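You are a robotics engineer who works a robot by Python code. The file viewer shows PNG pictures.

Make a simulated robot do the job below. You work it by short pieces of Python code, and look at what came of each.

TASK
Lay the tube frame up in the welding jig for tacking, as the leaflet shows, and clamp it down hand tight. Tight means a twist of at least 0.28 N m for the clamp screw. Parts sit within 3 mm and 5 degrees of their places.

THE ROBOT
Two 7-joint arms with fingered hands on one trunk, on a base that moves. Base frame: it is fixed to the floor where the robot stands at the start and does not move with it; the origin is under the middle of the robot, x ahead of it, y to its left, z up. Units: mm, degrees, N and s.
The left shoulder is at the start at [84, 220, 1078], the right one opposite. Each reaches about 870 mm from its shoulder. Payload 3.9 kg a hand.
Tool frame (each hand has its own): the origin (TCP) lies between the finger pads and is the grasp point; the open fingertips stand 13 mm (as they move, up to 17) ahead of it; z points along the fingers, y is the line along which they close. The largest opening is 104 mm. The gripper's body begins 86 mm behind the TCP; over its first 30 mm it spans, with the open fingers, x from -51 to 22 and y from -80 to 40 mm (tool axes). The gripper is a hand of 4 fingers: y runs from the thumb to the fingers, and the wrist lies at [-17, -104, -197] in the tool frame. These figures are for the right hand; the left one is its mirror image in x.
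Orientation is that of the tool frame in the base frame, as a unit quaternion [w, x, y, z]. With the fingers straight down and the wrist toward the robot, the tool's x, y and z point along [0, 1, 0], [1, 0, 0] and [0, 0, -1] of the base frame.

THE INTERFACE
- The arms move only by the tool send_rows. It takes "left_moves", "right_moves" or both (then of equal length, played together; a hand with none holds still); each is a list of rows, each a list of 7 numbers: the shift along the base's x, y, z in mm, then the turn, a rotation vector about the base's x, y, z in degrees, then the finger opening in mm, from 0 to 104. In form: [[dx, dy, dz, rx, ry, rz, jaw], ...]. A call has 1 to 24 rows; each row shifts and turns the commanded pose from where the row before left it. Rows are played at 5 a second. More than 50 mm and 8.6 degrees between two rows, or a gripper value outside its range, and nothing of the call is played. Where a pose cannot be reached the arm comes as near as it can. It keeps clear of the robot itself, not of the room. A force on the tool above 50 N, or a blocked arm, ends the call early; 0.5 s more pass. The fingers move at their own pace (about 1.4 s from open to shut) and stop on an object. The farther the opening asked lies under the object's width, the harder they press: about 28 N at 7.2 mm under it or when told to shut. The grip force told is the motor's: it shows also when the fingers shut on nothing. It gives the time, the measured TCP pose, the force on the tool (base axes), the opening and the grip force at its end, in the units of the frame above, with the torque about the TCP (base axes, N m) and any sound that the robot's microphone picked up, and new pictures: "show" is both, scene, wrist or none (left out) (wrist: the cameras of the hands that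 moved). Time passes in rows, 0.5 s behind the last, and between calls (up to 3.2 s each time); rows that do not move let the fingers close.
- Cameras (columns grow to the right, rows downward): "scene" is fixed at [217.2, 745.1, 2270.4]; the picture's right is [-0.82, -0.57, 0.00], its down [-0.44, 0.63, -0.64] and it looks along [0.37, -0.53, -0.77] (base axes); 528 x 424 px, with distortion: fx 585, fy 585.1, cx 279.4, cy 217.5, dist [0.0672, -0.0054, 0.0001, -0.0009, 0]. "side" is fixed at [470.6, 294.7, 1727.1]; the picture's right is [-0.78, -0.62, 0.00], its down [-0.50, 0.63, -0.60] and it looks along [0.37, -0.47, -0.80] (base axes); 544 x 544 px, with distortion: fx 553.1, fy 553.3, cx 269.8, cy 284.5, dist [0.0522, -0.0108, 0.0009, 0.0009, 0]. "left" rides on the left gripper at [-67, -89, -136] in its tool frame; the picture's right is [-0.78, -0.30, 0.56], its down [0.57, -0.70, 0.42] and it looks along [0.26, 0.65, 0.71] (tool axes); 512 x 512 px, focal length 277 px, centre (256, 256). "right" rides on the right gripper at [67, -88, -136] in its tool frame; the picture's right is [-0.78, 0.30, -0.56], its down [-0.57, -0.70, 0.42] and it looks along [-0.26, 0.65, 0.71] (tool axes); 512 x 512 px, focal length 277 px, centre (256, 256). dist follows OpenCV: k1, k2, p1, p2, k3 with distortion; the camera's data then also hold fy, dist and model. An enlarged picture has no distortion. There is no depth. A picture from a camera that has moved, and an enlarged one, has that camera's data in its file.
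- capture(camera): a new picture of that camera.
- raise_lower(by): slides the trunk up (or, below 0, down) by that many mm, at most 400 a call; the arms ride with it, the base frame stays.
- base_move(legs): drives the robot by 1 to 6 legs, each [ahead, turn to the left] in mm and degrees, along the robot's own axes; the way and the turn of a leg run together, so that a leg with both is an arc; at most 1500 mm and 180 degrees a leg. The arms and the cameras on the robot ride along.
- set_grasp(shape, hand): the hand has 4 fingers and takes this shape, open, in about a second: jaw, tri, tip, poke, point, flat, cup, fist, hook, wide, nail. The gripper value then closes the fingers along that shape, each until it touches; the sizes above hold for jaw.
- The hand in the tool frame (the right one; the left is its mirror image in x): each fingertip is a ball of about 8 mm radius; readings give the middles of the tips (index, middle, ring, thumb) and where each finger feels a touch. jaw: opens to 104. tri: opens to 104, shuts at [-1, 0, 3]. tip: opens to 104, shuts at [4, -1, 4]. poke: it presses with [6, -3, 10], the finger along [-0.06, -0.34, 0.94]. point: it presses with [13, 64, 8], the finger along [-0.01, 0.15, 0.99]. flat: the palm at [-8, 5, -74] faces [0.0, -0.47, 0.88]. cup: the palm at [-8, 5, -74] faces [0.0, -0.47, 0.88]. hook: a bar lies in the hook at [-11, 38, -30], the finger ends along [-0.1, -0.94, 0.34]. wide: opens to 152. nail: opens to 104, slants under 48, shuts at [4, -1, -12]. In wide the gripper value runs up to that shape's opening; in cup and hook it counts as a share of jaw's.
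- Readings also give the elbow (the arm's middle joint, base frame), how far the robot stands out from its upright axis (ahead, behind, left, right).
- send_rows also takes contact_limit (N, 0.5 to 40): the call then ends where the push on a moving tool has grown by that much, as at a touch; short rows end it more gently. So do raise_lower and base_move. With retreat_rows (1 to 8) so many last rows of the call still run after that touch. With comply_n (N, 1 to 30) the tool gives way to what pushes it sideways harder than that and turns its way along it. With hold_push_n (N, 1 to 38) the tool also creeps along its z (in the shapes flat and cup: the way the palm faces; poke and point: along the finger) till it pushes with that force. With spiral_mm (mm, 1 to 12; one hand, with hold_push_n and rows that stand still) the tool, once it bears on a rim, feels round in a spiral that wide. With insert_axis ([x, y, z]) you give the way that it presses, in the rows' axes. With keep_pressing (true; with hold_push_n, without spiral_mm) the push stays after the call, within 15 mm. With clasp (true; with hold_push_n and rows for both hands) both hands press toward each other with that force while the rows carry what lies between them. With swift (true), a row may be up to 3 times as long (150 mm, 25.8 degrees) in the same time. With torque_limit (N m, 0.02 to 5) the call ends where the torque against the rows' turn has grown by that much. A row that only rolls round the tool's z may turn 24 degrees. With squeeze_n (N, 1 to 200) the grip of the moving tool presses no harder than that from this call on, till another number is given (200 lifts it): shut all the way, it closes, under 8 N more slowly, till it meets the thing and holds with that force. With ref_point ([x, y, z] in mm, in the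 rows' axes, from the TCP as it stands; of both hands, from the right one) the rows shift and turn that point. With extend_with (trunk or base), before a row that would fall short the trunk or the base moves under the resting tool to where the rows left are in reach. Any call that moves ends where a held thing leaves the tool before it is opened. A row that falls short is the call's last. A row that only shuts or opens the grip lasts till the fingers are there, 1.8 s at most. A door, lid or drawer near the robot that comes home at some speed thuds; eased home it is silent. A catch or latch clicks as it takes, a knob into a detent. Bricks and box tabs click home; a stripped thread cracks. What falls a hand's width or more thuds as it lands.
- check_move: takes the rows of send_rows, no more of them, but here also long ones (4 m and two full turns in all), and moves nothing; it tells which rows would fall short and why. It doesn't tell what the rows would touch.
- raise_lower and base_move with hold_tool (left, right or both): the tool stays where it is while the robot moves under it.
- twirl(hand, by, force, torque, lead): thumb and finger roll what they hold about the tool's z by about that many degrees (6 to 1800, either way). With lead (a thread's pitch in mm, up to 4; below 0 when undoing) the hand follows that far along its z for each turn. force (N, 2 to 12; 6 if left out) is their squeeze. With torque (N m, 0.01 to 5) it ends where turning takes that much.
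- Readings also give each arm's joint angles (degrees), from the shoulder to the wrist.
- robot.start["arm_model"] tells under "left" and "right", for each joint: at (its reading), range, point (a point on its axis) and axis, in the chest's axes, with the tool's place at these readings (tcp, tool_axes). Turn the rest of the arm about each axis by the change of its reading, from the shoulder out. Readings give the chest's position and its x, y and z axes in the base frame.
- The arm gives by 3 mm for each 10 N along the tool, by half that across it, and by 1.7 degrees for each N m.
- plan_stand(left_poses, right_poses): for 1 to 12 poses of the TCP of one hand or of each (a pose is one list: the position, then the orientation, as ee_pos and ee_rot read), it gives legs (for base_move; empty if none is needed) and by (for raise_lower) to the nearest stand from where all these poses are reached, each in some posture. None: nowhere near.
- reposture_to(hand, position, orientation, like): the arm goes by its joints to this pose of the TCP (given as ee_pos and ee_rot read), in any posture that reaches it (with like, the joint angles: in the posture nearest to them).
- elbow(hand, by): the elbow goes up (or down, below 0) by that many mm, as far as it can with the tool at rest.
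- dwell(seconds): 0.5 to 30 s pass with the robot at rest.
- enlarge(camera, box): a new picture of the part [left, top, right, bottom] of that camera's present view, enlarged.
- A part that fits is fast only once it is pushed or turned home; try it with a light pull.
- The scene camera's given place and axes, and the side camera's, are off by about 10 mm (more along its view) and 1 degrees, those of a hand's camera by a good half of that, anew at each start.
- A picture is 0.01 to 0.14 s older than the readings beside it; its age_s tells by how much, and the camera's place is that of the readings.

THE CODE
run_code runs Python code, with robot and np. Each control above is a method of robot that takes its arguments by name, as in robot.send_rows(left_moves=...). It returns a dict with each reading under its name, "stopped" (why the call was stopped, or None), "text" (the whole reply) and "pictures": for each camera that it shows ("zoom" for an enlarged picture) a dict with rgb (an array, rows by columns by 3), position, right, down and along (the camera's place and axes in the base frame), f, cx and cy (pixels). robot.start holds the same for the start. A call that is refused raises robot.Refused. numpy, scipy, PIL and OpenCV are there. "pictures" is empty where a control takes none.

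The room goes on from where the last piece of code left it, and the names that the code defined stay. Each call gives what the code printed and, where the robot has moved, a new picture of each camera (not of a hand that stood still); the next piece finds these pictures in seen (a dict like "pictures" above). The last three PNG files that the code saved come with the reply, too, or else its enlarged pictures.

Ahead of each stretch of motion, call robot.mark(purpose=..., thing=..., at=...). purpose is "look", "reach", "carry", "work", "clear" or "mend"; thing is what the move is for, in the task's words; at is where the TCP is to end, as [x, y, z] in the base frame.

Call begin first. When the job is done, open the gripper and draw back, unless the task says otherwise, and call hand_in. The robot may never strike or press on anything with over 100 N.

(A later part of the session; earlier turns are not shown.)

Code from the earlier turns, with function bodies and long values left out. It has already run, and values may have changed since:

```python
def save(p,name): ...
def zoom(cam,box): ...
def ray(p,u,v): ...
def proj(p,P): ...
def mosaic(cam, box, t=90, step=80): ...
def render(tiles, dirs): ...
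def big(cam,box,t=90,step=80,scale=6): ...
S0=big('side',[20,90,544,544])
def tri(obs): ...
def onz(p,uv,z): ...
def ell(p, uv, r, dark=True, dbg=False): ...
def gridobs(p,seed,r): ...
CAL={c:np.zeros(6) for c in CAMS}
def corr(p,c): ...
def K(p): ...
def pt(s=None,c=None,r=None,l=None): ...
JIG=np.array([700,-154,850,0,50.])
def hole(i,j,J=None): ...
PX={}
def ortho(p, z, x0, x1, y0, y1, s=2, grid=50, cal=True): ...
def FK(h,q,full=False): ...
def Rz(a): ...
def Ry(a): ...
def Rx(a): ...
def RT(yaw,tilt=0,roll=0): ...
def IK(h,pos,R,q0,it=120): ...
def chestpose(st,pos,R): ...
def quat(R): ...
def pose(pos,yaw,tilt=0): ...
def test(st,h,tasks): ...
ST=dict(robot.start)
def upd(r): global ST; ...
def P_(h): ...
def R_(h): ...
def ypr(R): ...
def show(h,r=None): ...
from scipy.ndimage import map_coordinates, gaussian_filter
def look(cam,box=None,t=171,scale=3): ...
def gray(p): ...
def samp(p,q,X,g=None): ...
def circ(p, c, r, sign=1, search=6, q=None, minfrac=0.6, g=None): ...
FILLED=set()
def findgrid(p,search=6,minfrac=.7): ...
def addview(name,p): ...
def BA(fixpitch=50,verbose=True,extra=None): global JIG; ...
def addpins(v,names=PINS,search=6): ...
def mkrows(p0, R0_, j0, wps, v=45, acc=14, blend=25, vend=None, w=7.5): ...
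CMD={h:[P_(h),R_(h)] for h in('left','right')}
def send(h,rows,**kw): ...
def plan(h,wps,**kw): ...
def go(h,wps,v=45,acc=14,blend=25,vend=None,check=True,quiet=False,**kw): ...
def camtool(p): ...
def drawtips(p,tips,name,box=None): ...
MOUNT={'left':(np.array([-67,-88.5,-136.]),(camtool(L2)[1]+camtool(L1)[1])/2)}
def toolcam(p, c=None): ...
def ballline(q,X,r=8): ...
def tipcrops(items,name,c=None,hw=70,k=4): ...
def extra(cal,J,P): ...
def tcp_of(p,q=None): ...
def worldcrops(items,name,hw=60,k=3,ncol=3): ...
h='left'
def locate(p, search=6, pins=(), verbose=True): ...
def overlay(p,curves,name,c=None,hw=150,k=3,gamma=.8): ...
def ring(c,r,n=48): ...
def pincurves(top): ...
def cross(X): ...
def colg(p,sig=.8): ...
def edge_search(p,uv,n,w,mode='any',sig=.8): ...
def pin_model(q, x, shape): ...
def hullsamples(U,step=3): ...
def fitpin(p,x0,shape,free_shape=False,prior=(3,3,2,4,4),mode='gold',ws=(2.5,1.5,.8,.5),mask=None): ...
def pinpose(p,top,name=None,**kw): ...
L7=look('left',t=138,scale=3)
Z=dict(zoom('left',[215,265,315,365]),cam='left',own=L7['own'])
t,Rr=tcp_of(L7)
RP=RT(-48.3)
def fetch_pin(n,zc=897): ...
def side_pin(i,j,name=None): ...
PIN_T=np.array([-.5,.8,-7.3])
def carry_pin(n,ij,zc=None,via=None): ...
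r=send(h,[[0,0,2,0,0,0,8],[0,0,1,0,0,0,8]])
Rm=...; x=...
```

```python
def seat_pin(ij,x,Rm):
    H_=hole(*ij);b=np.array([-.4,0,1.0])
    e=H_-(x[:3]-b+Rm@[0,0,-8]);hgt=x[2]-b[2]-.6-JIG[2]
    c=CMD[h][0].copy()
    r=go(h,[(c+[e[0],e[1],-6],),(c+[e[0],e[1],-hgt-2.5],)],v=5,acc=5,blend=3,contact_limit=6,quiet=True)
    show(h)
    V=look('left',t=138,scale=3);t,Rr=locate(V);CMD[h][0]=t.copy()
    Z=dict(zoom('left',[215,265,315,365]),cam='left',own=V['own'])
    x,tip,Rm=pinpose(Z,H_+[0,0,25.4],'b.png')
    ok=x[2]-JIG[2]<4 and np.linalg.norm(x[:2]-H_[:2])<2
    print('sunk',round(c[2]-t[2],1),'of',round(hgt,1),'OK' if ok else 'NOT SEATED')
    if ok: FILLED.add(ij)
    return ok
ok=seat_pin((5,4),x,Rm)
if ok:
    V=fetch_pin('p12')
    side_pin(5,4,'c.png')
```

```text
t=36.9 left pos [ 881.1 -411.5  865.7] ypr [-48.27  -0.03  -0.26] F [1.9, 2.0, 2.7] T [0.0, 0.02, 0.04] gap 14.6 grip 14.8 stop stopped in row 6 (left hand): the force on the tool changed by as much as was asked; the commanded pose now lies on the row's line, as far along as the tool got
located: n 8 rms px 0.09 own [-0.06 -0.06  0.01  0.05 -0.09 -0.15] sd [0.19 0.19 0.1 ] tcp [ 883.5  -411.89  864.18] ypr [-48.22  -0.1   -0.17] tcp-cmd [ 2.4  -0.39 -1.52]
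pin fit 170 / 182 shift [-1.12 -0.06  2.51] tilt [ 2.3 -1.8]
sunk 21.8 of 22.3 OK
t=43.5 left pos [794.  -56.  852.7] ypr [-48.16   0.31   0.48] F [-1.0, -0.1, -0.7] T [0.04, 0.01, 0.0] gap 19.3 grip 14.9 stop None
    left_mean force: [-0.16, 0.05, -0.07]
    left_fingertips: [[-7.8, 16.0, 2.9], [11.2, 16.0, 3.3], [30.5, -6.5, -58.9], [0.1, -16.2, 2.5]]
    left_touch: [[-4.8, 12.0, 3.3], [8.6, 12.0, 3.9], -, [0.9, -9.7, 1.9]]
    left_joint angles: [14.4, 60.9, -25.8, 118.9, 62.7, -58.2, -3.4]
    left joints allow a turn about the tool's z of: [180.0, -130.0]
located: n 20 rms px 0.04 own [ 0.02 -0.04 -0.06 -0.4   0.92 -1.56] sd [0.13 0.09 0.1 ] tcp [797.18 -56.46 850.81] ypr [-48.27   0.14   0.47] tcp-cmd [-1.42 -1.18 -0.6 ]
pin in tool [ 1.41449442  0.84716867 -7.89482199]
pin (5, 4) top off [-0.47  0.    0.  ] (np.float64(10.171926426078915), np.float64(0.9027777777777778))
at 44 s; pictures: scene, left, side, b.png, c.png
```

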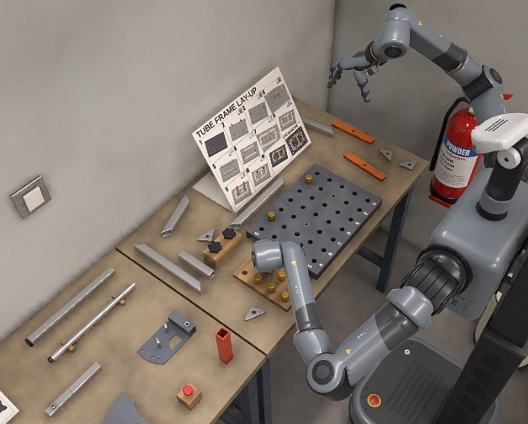

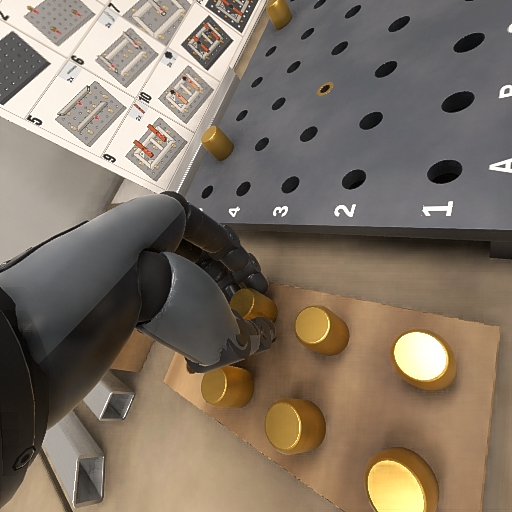

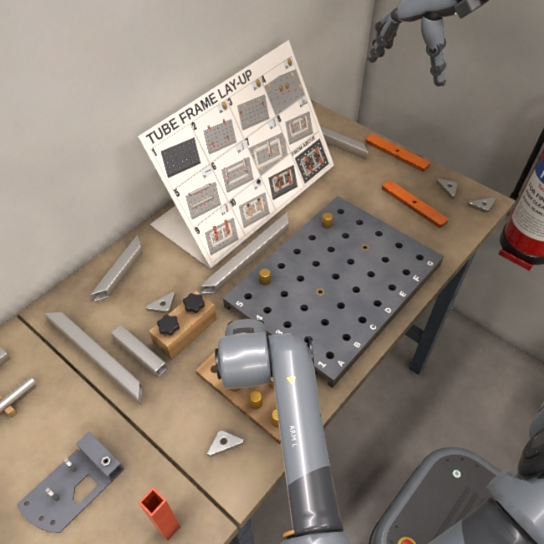

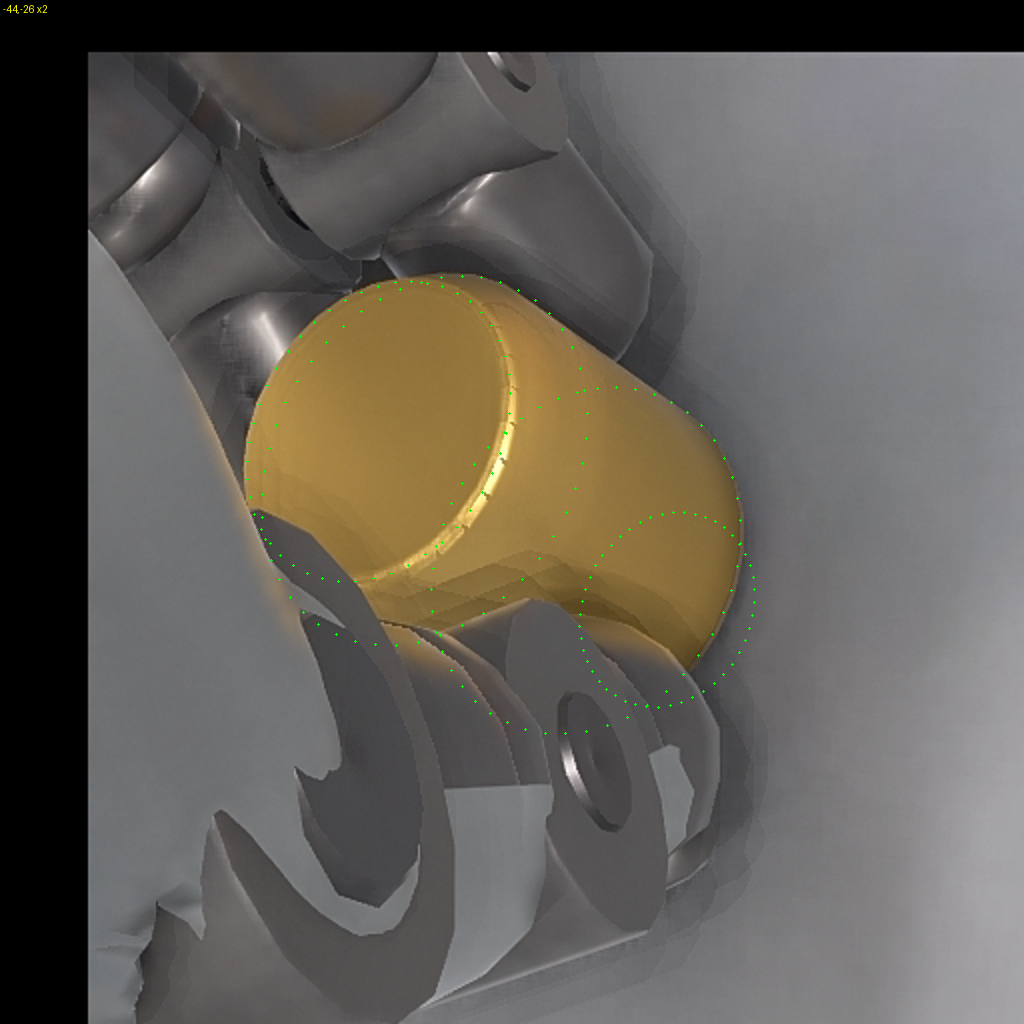

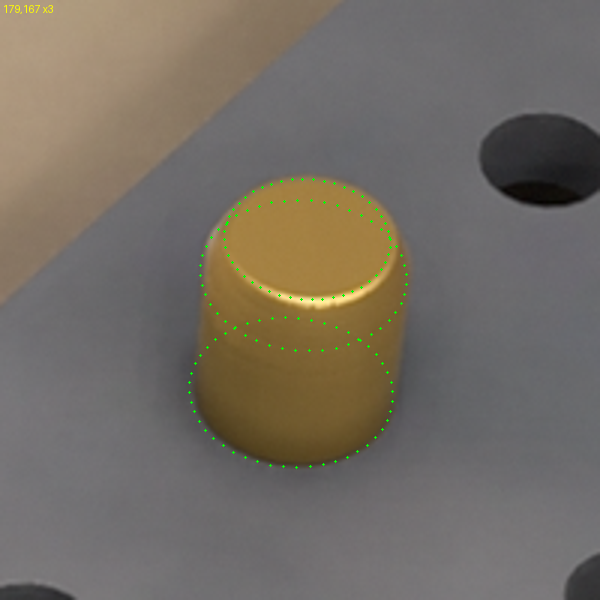

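```python
def seat_pin(ij,x,Rm):
    H_=hole(*ij);b=np.array([-.1,0,1.0])
    e=H_-(x[:3]-b+Rm@[0,0,-8]);hgt=x[2]-b[2]-.6-JIG[2]
    assert np.linalg.norm(e[:2])<5 and 15<hgt<30
    c=CMD[h][0].copy()
    r=go(h,[(c+[e[0],e[1],-6],),(c+[e[0],e[1],-hgt-2.5],)],v=5,acc=5,blend=3,contact_limit=6,quiet=True)
    show(h)
    V=look('left',t=138,scale=3);t,Rr=locate(V);CMD[h][0]=t.copy()
    Z=dict(zoom('left',[215,265,315,365]),cam='left',own=V['own'])
    x,tip,Rm=pinpose(Z,H_+[0,0,25.4],'b.png')
    ok=x[2]-JIG[2]<4 and np.linalg.norm(x[:2]-H_[:2])<2
    print('sunk',round(c[2]-t[2],1),'of',round(hgt,1),'OK' if ok else 'NOT SEATED')
    if ok: FILLED.add(ij)
    return ok
x,Rm=carry_pin('p12',(5,0),zc=52)
```

```text
t=47.3 left pos [ 682.4 -399.   889.4] ypr [-48.53  -0.17  -0.19] F [-0.1, -0.2, -1.5] T [0.0, -0.04, 0.0] gap 17.3 grip 14.8 stop None
    left_fingertips: [[-7.4, 15.9, 4.2], [11.5, 16.0, 3.4], [29.9, -4.9, -63.6], [0.1, -16.2, 2.5]]
    left_touch: [[-5.0, 11.9, 3.0], [8.0, 11.4, 3.2], -, [1.5, -10.4, 1.7]]
    left_joint angles: [40.3, 19.7, -62.2, 116.8, 23.5, -80.2, 39.9]
    left joints allow a turn about the tool's z of: [220.0, -60.0]
located: n 9 rms px 0.04 own [-0.08 -0.04 -0.01  0.3   1.56 -0.95] sd [0.17 0.23 0.19] tcp [ 683.4  -401.14  888.26] ypr [-48.69  -0.21  -0.01] tcp-cmd [ 1.17 -0.71 -0.22]
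pin fit 155 / 173 shift [1.39 1.51 1.67] tilt [ 2.1 -0. ]
stem off [ 1.11 -0.06 15.45]
at 47 s; pictures: scene, left, side, a.png
```

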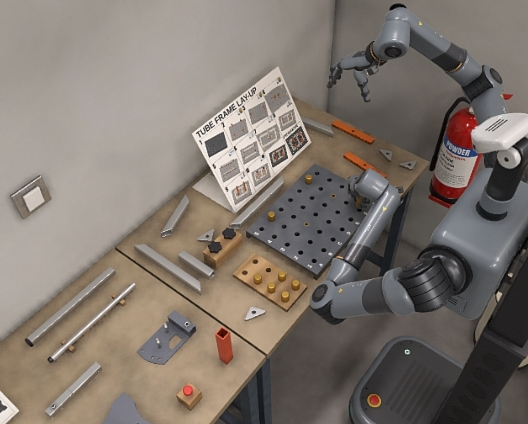

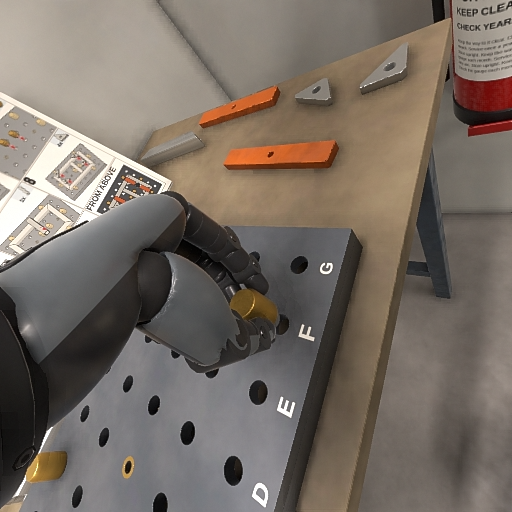

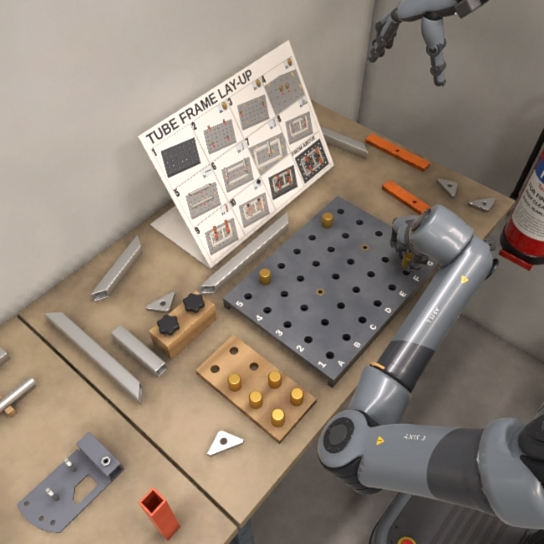

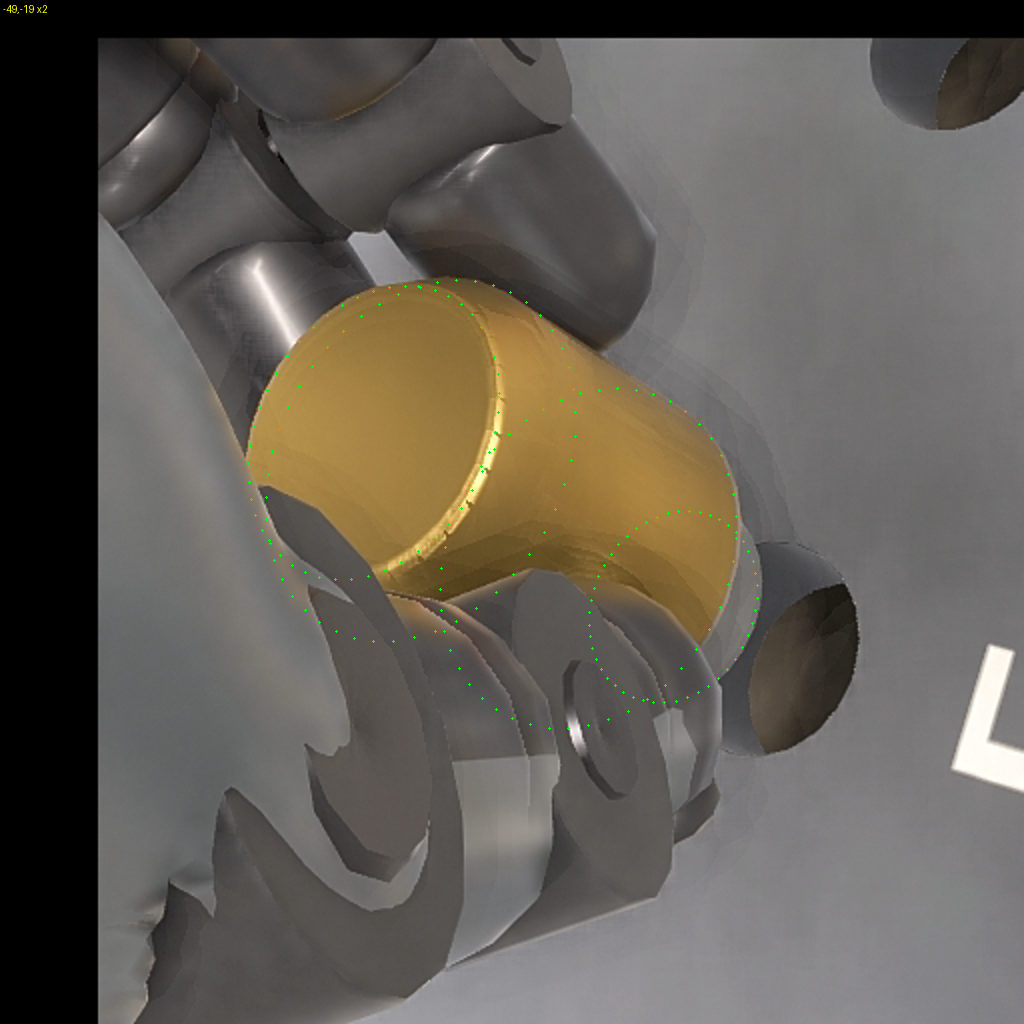

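```python
LF1=look('left',[120,20,440,200],t=90,scale=5);Vt=look('left',t=138,scale=3);locate(Vt);LF1['own']=Vt['own']
ok=seat_pin((5,0),x,Rm)
if ok:
    V=fetch_pin('p02')
    side_pin(5,0,'c.png')
    if ST['left_grasp_force']>8: x,Rm=carry_pin('p02',(1,0),zc=54)
```

```text
located: n 9 rms px 0.04 own [-0.08 -0.04 -0.01  0.3   1.56 -0.95] sd [0.17 0.23 0.19] tcp [ 683.4  -401.14  888.26] ypr [-48.69  -0.21  -0.01] tcp-cmd [ 0. -0. -0.]
t=49.0 left pos [ 679.1 -400.3  866.5] ypr [-48.53  -0.32  -0.12] F [-1.0, 1.1, 3.9] T [-0.04, -0.06, 0.01] gap 17.5 grip 15.1 stop None
located: n 8 rms px 0.05 own [-0.03 -0.02 -0.07  0.89  0.18 -1.37] sd [0.15 0.19 0.17] tcp [ 681.83 -400.75  866.48] ypr [-48.66  -0.34   0.04] tcp-cmd [-0.36  0.34  2.57]
pin fit 151 / 162 shift [-0.79 -0.03  2.27] tilt [ 1.1 -1.2]
sunk 21.8 of 21.8 OK
t=56.8 left pos [799.4  -3.5 848.9] ypr [-48.42   0.39   0.27] F [-0.4, -1.3, 0.1] T [0.0, -0.03, -0.03] gap 19.8 grip 10.1 stop None
    left_mean force: [0.07, -0.43, -0.03]
    left_fingertips: [[-7.2, 18.1, 4.7], [10.4, 16.0, 2.7], [29.9, -6.3, -59.5], [-0.2, -16.0, 2.4]]
    left_touch: [[-5.1, 12.9, 3.8], [7.9, 10.8, 3.5], -, [-0.6, -10.2, 2.5]]
    left_joint angles: [10.1, 63.8, -19.2, 115.6, 70.7, -57.6, -12.6]
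    left joints allow a turn about the tool's z of: [180.0, -110.0]
located: n 16 rms px 0.05 own [-0.12 -0.03 -0.03 -0.21 -0.44 -1.02] sd [0.18 0.12 0.14] tcp [800.62  -4.22 847.87] ypr [-48.42   0.18   0.27] tcp-cmd [-0.85  1.11 -3.54]
pin in tool [ -0.54306817   2.16109336 -10.84988485]
pin (5, 0) top off [-0.28  0.12  0.  ] (np.float64(9.860284187461955), np.float64(0.9027777777777778))
t=59.7 left pos [ 693.1 -200.1  886.5] ypr [-48.16   0.07   0.15] F [0.2, -0.3, -0.7] T [0.02, 0.02, -0.02] gap 17.4 grip 15.5 stop None
    left_fingertips: [[-7.9, 16.2, 3.9], [10.8, 15.1, 3.4], [30.1, -5.1, -63.9], [0.6, -15.4, 2.3]]
    left_touch: [[-6.0, 13.3, 3.9], [8.0, 10.9, 3.4], -, [-0.1, -10.1, 1.8]]
    left_joint angles: [18.6, 51.8, -41.3, 138.7, 37.8, -71.0, 24.2]
    left joints allow a turn about the tool's z of: [220.0, -70.0]
located: n 17 rms px 0.04 own [-0.06  0.01 -0.03 -1.62  0.14 -0.38] sd [0.16 0.18 0.14] tcp [ 694.79 -199.34  885.61] ypr [-48.39   0.16   0.3 ] tcp-cmd [ 0.51 -0.86  0.06]
pin fit 159 / 185 shift [ 0.28 -0.15  4.43] tilt [ 1. -1.]
stem off [ 0.05  0.2  15.56]
at 60 s; pictures: scene, left, side, b.png, c.png, a.png
```

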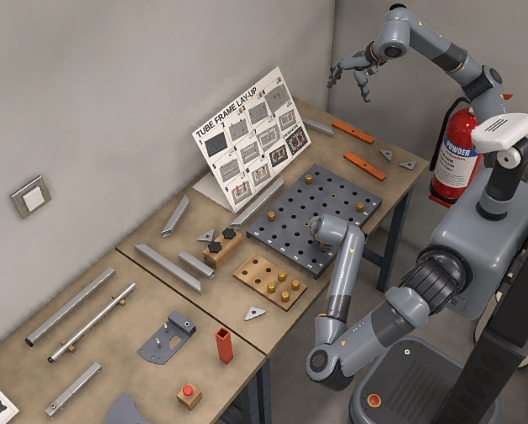

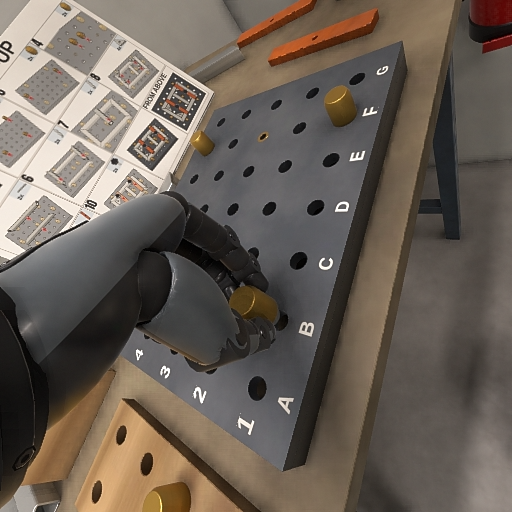

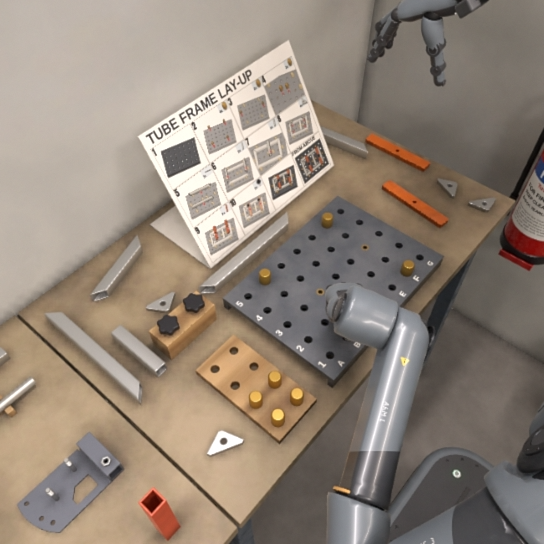

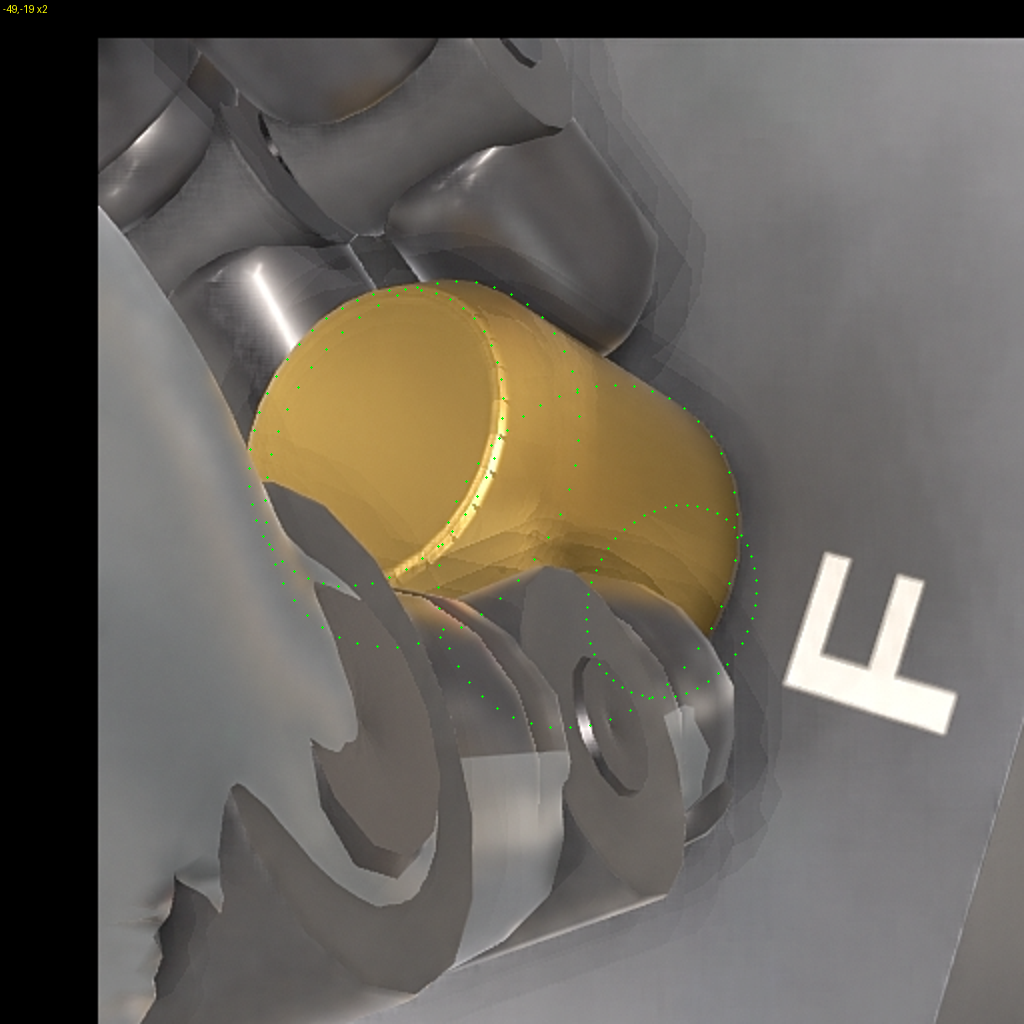

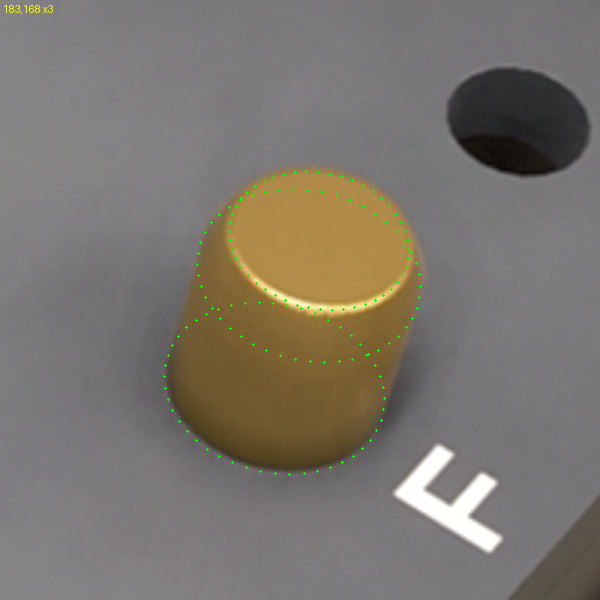

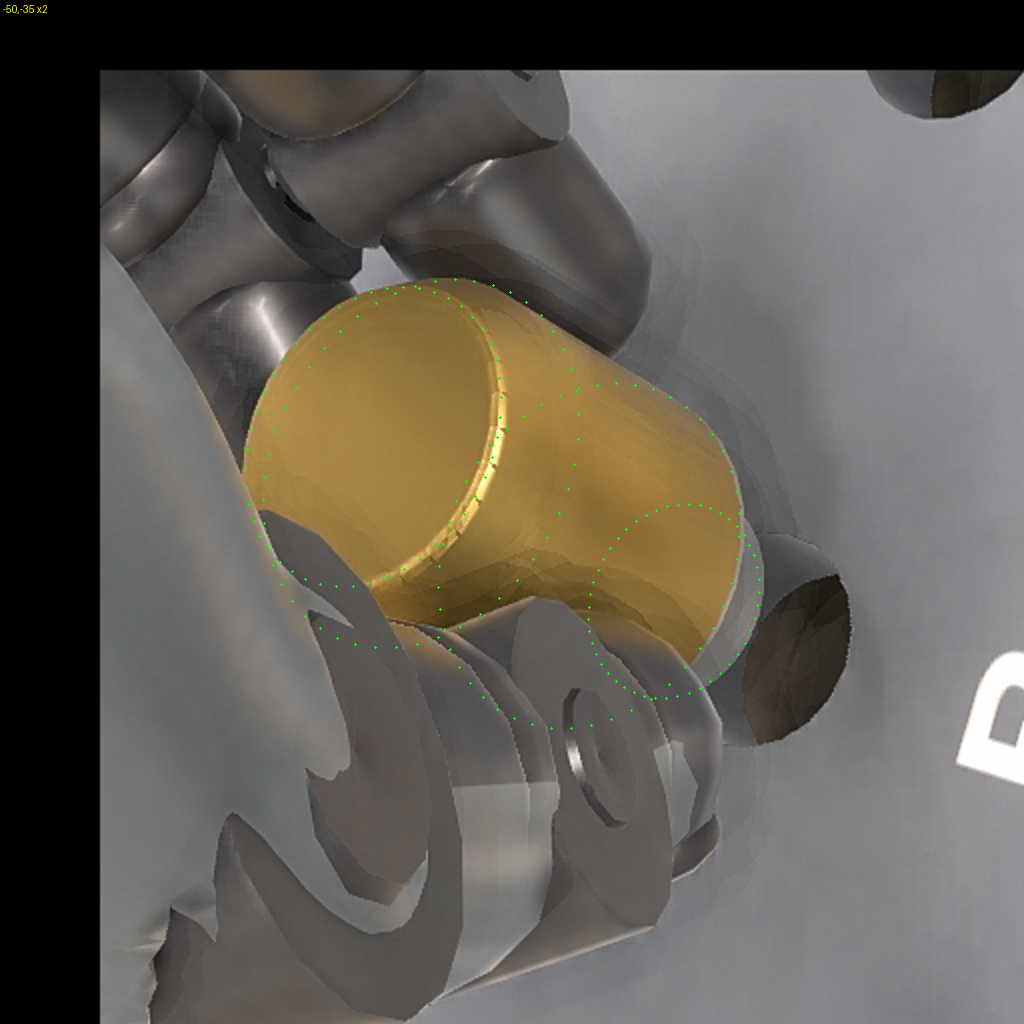

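```python
def seat_pin(ij,x,Rm):
    H_=hole(*ij);b=np.array([-.1,0,1.0])
    e=H_-(x[:3]-b+Rm@[0,0,-8]);hgt=x[2]-b[2]-.6-JIG[2]
    assert np.linalg.norm(e[:2])<5 and 15<hgt<30
    c=CMD[h][0].copy()
    r=go(h,[(c+[e[0],e[1],-6],),(c+[e[0],e[1],-hgt-1.8],)],v=5,acc=5,blend=3,contact_limit=6,quiet=True)
    show(h)
    V=look('left',t=138,scale=3);t,Rr=locate(V)
    if r['stopped']: CMD[h][0]=t-np.array(ST['left_ft_force'])*[.15,.15,.3]
    Z=dict(zoom('left',[215,265,315,365]),cam='left',own=V['own'])
    x,tip,Rm=pinpose(Z,H_+[0,0,25.4])
    ok=x[2]-JIG[2]<4 and np.linalg.norm(x[:2]-H_[:2])<2
    print('sunk',round(c[2]-t[2],1),'of',round(hgt,1),'OK' if ok else 'NOT SEATED')
    if ok: FILLED.add(ij)
    return ok
ok=seat_pin((1,0),x,Rm)
if ok:
    V=fetch_pin('p11')
    side_pin(1,0,'c.png')
    if ST['left_grasp_force']>8: x,Rm=carry_pin('p11',(6,2),zc=56)
```

```text
t=61.2 left pos [ 692.6 -198.   865. ] ypr [-48.31   0.24   0.34] F [0.1, 0.3, 1.5] T [0.01, 0.01, 0.02] gap 18.1 grip 14.5 stop None
located: n 17 rms px 0.05 own [-0.14 -0.02 -0.08  0.01 -0.01 -0.63] sd [0.14 0.15 0.13] tcp [ 694.72 -199.5   863.7 ] ypr [-48.42   0.15   0.33] tcp-cmd [0.09 0.04 1.84]
pin fit 163 / 179 shift [-0.49 -0.    2.05] tilt [ 0.7 -1.5]
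sunk 21.9 of 22.0 OK
t=67.1 left pos [746.7 -51.7 853.3] ypr [-48.42   0.36   0.01] F [-0.6, -0.8, 0.2] T [0.0, 0.0, 0.01] gap 16.6 grip 10.7 stop None
    left_mean force: [0.43, -0.5, 0.28]
    left_fingertips: [[-7.7, 16.1, 4.4], [10.4, 14.1, 3.4], [29.8, -5.6, -59.6], [0.1, -18.5, 2.5]]
    left_touch: [[-5.0, 12.2, 3.2], [8.1, 8.9, 2.9], -, [0.0, -11.0, 2.0]]
    left_joint angles: [4.6, 65.6, -21.4, 128.4, 61.1, -56.2, -0.4]
    left joints allow a turn about the tool's z of: [190.0, -100.0]
located: n 22 rms px 0.05 own [-0.09 -0.05  0.04  0.72  0.71 -0.91] sd [0.13 0.1  0.14] tcp [748.49 -52.89 851.96] ypr [-48.41   0.18   0.25] tcp-cmd [-0.2  -0.48  0.55]
pin in tool [-0.00683899  0.55292353 -6.75216816]
pin (1, 0) top off [-0.1   0.57  0.  ] (np.float64(9.728772076284928), np.float64(0.9444444444444444))
t=71.0 left pos [ 778.9 -454.3  891.2] ypr [-48.27   0.28   0.23] F [-0.8, 0.3, -1.2] T [0.0, 0.0, 0.02] gap 15.9 grip 14.6 stop None
    left_fingertips: [[-8.0, 14.7, 4.4], [11.5, 13.5, 3.5], [29.9, -4.0, -64.2], [-0.2, -17.1, 1.3]]
    left_touch: [[-5.2, 11.2, 4.5], [8.4, 9.4, 3.7], -, [0.9, -10.6, 1.5]]
    left_joint angles: [56.0, 12.9, -61.9, 91.6, 34.8, -69.2, 36.4]
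    left joints allow a turn about the tool's z of: [90.0, -80.0]
located: n 8 rms px 0.07 own [-0.04  0.   -0.05 -0.15  0.99 -0.94] sd [0.22 0.2  0.18] tcp [ 780.55 -455.09  889.38] ypr [-48.37   0.26   0.38] tcp-cmd [ 0.13  0.29 -0.26]
pin fit 168 / 180 shift [-0.74  1.52  0.34] tilt [0.6 0.5]
stem off [-0.9   1.35 15.22]
at 71 s; pictures: scene, left, side, c.png, a.png
```

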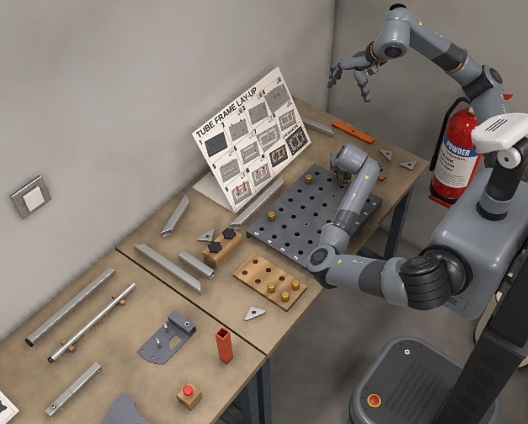

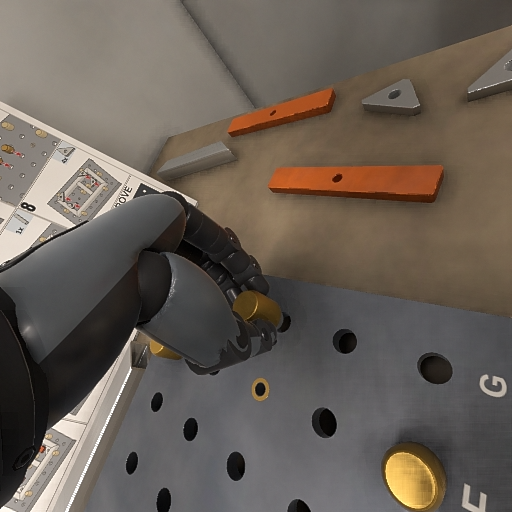

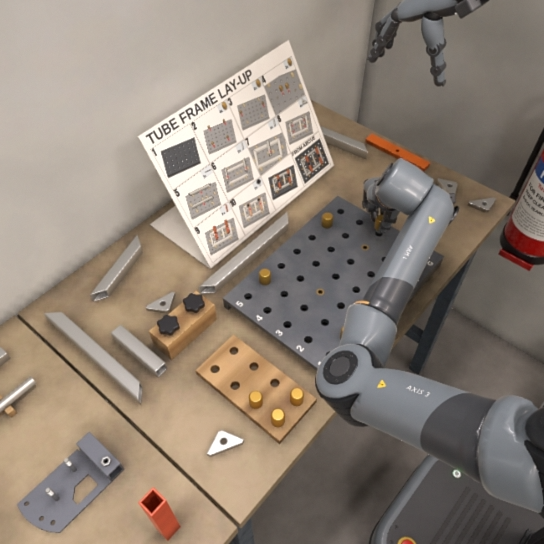

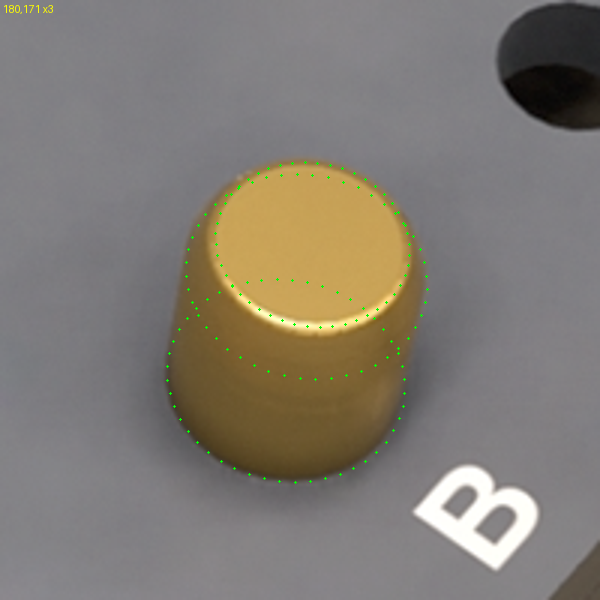

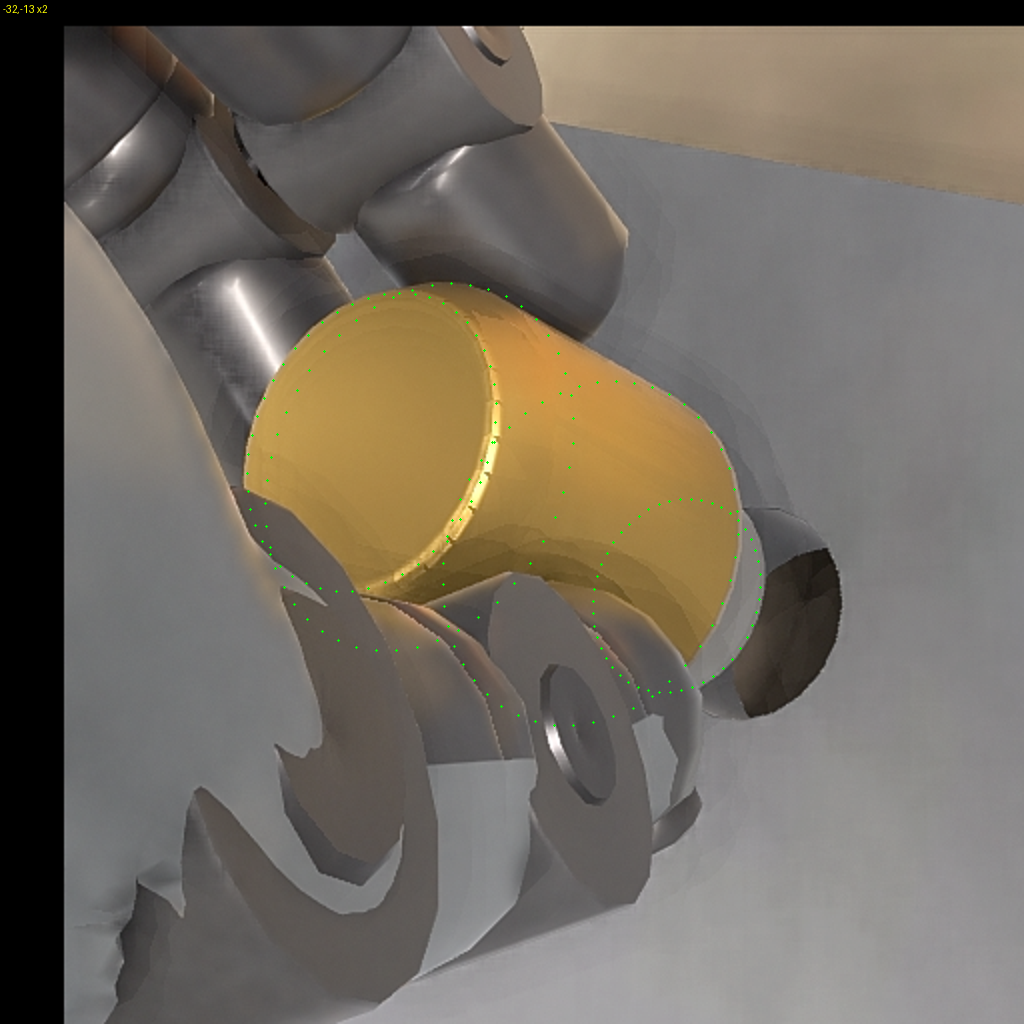

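```python
LG3=look('left',[140,40,512,220],t=90,scale=5);Vt=look('left',t=138,scale=3);locate(Vt);LG3['own']=Vt['own']
ok=seat_pin((6,2),x,Rm)
if ok:
    V=fetch_pin('p01')
    side_pin(6,2,'c.png')
    if ST['left_grasp_force']>8: x,Rm=carry_pin('p01',(0,2),zc=52)
```

```text
located: n 8 rms px 0.07 own [-0.04  0.   -0.05 -0.15  0.99 -0.94] sd [0.22 0.2  0.18] tcp [ 780.55 -455.09  889.38] ypr [-48.37   0.26   0.38] tcp-cmd [ 0. -0. -0.]
t=72.5 left pos [ 779.5 -455.7  868.8] ypr [-48.42   0.13   0.3 ] F [-0.2, -1.1, 1.5] T [-0.06, -0.03, 0.02] gap 16.0 grip 15.3 stop None
located: n 7 rms px 0.07 own [-0.03 -0.    0.02 -0.35  1.07 -0.16] sd [0.18 0.19 0.16] tcp [ 780.68 -456.35  867.93] ypr [-48.43   0.01   0.32] tcp-cmd [-0.67  0.1   1.96]
pin fit 173 / 180 shift [-0.58  0.12  2.23] tilt [ 0.4 -1.1]
sunk 21.5 of 21.6 OK
t=79.6 left pos [748.7  -1.2 850.7] ypr [-48.31   0.17   0.19] F [0.6, -1.8, 0.8] T [-0.06, -0.04, -0.01] gap 18.6 grip 10.2 stop None
    left_mean force: [0.7, -1.09, -0.04]
    left_fingertips: [[-8.1, 15.8, 3.4], [11.1, 14.9, 2.8], [30.2, -7.2, -60.3], [0.1, -17.2, 1.8]]
    left_touch: [[-4.3, 10.2, 3.7], [7.3, 10.2, 3.1], -, [1.5, -10.8, 1.7]]
    left_joint angles: [3.2, 79.9, -22.0, 126.2, 73.8, -44.4, -5.7]
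    left joints allow a turn about the tool's z of: [190.0, -110.0]
located: n 17 rms px 0.05 own [-0.04 -0.02  0.04 -0.92  0.76  0.46] sd [0.19 0.13 0.2 ] tcp [750.38  -3.1  849.72] ypr [-48.42   0.14   0.24] tcp-cmd [-1.22 -0.67 -1.69]
pin in tool [ 0.89656539  1.08877475 -8.98650932]
pin (6, 2) top off [-0.08  0.21  0.  ] (np.float64(10.138544884896616), np.float64(0.9305555555555556))
t=82.2 left pos [ 796.1 -155.7  889. ] ypr [-48.31   0.28   0.23] F [0.0, 0.2, -1.1] T [0.01, 0.02, -0.02] gap 15.2 grip 15.3 stop None
    left_fingertips: [[-7.7, 15.3, 4.0], [10.5, 14.1, 4.3], [29.9, -4.9, -65.7], [0.1, -17.2, 1.8]]
    left_touch: [[-5.7, 10.1, 4.6], [8.3, 10.1, 4.2], -, [1.0, -11.9, 1.4]]
    left_joint angles: [30.8, 57.5, -40.6, 121.6, 55.5, -61.5, 14.1]
    left joints allow a turn about the tool's z of: [190.0, -90.0]
located: n 23 rms px 0.05 own [-0.13  0.07 -0.03  0.79 -0.7   0.08] sd [0.12 0.12 0.09] tcp [ 797.99 -155.27  887.59] ypr [-48.41   0.25   0.25] tcp-cmd [1.37 0.8  0.19]
pin fit 149 / 166 shift [0.5  2.5  2.08] tilt [ 1.6 -2.2]
stem off [ 0.95  2.81 15.18]
at 82 s; pictures: scene, left, side, c.png, a.png
```

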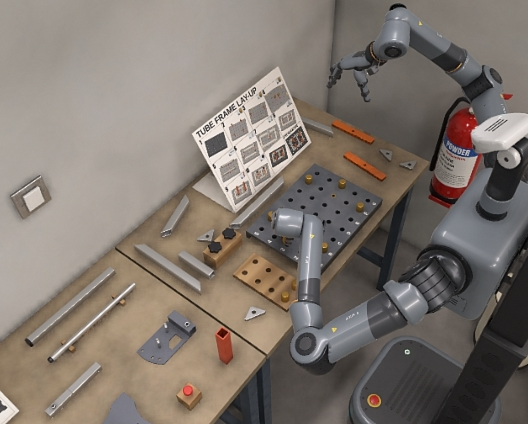

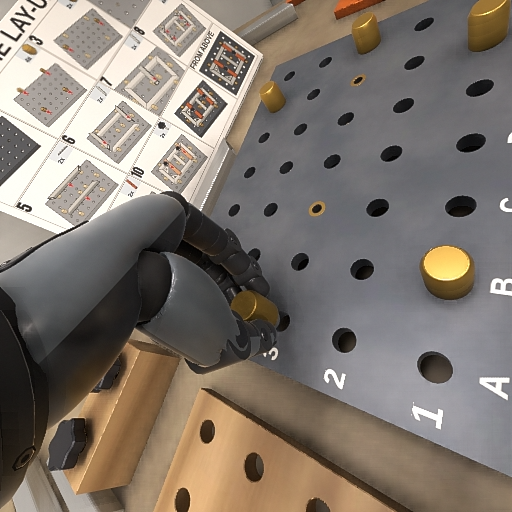

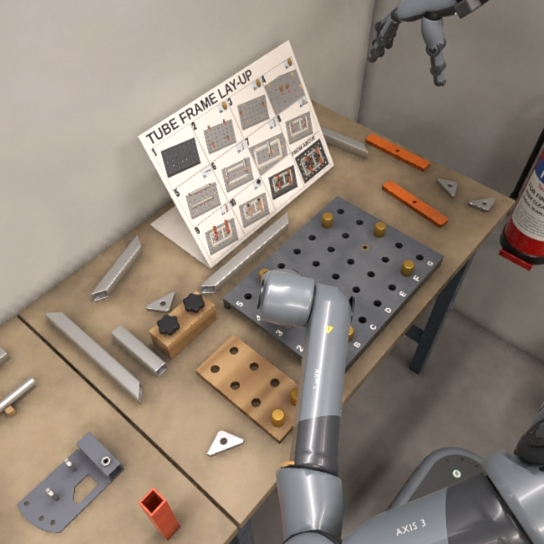

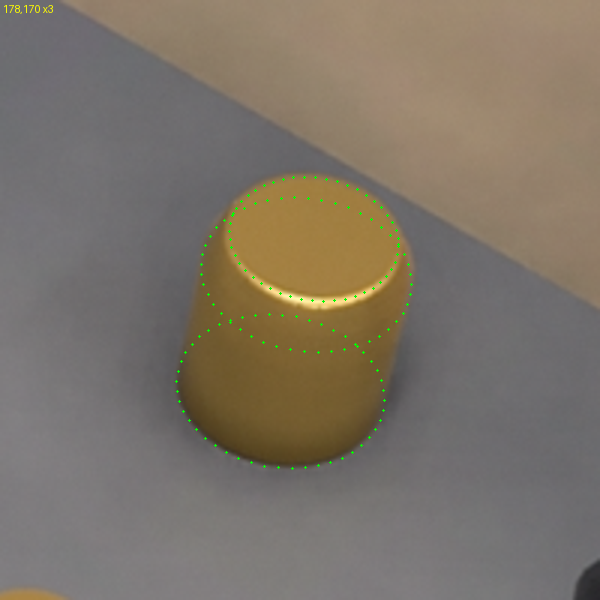

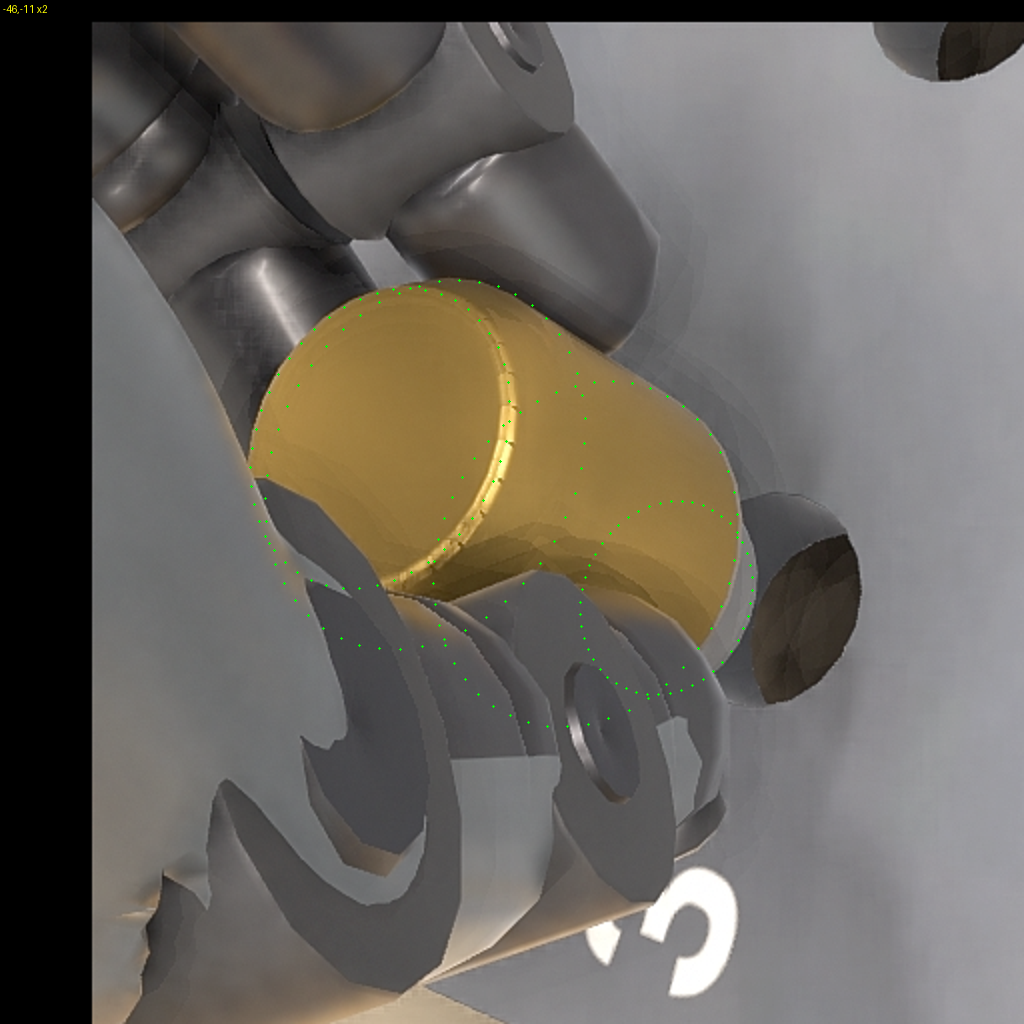

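```python
ok=seat_pin((0,2),x,Rm)
if ok:
    V=fetch_pin('p10')
    side_pin(0,2,'c.png')
    if ST['left_grasp_force']>8: x,Rm=carry_pin('p10',(3,2),zc=60)
```

```text
t=83.9 left pos [ 793.7 -157.4  867.4] ypr [-48.31   0.13   0.3 ] F [1.3, 0.6, 0.8] T [-0.02, -0.01, -0.01] gap 15.3 grip 14.8 stop None
located: n 22 rms px 0.04 own [ 0.05 -0.01 -0.01 -0.94  0.75 -0.14] sd [0.1  0.1  0.08] tcp [ 796.15 -157.98  866.44] ypr [-48.41   0.12   0.35] tcp-cmd [-0.79  0.1   2.23]
pin fit 158 / 169 shift [-1.27  0.02  2.53] tilt [ 1.4 -2.4]
sunk 21.1 of 21.6 OK
t=89.6 left pos [696.2 -47.9 854.9] ypr [-48.31   0.17   0.19] F [0.7, -1.7, -0.3] T [-0.04, -0.01, 0.01] gap 19.1 grip 15.0 stop None
    left_mean force: [0.44, -1.06, -0.06]
    left_fingertips: [[-8.1, 15.4, 3.3], [11.4, 14.8, 3.2], [29.8, -7.1, -58.7], [0.2, -17.1, 2.1]]
    left_touch: [[-4.5, 10.9, 4.2], [7.9, 9.7, 2.8], -, [1.0, -11.2, 1.8]]
    left_joint angles: [-2.8, 81.6, -23.3, 137.8, 59.2, -42.8, 8.7]
    left joints allow a turn about the tool's z of: [200.0, -90.0]
located: n 22 rms px 0.08 own [-0.13 -0.02 -0.04  0.11  0.89  0.14] sd [0.15 0.12 0.19] tcp [697.58 -49.66 852.04] ypr [-48.43   0.14   0.26] tcp-cmd [-1.13 -0.14  0.63]
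pin in tool [ 0.46787269  1.42895097 -6.67649065]
pin (0, 2) top off [-0.46  0.04  0.  ] (np.float64(9.770687658042968), np.float64(0.9444444444444444))
t=92.7 left pos [ 786.7 -305.2  890.9] ypr [-48.31   0.28   0.23] F [-0.1, 0.2, -1.1] T [0.0, 0.01, 0.0] gap 18.2 grip 15.7 stop None
    left_fingertips: [[-7.8, 14.1, 3.9], [10.8, 14.1, 3.1], [29.4, -5.6, -63.9], [0.2, -17.1, 2.1]]
    left_touch: [[-5.3, 11.2, 4.0], [8.3, 9.7, 2.8], -, [0.7, -11.0, 1.7]]
    left_joint angles: [44.2, 36.5, -54.4, 112.9, 41.1, -68.5, 28.8]
    left joints allow a turn about the tool's z of: [190.0, -80.0]
located: n 17 rms px 0.08 own [-0.06 -0.05  0.01  0.9   1.21 -0.37] sd [0.13 0.11 0.05] tcp [ 788.88 -304.85  890.36] ypr [-48.4    0.27   0.28] tcp-cmd [0.78 0.45 0.64]
pin fit 161 / 175 shift [0.3  1.82 0.78] tilt [ 0.5 -2.1]
stem off [ 0.24  2.14 16.65]
at 93 s; pictures: scene, left, side, c.png, a.png
```

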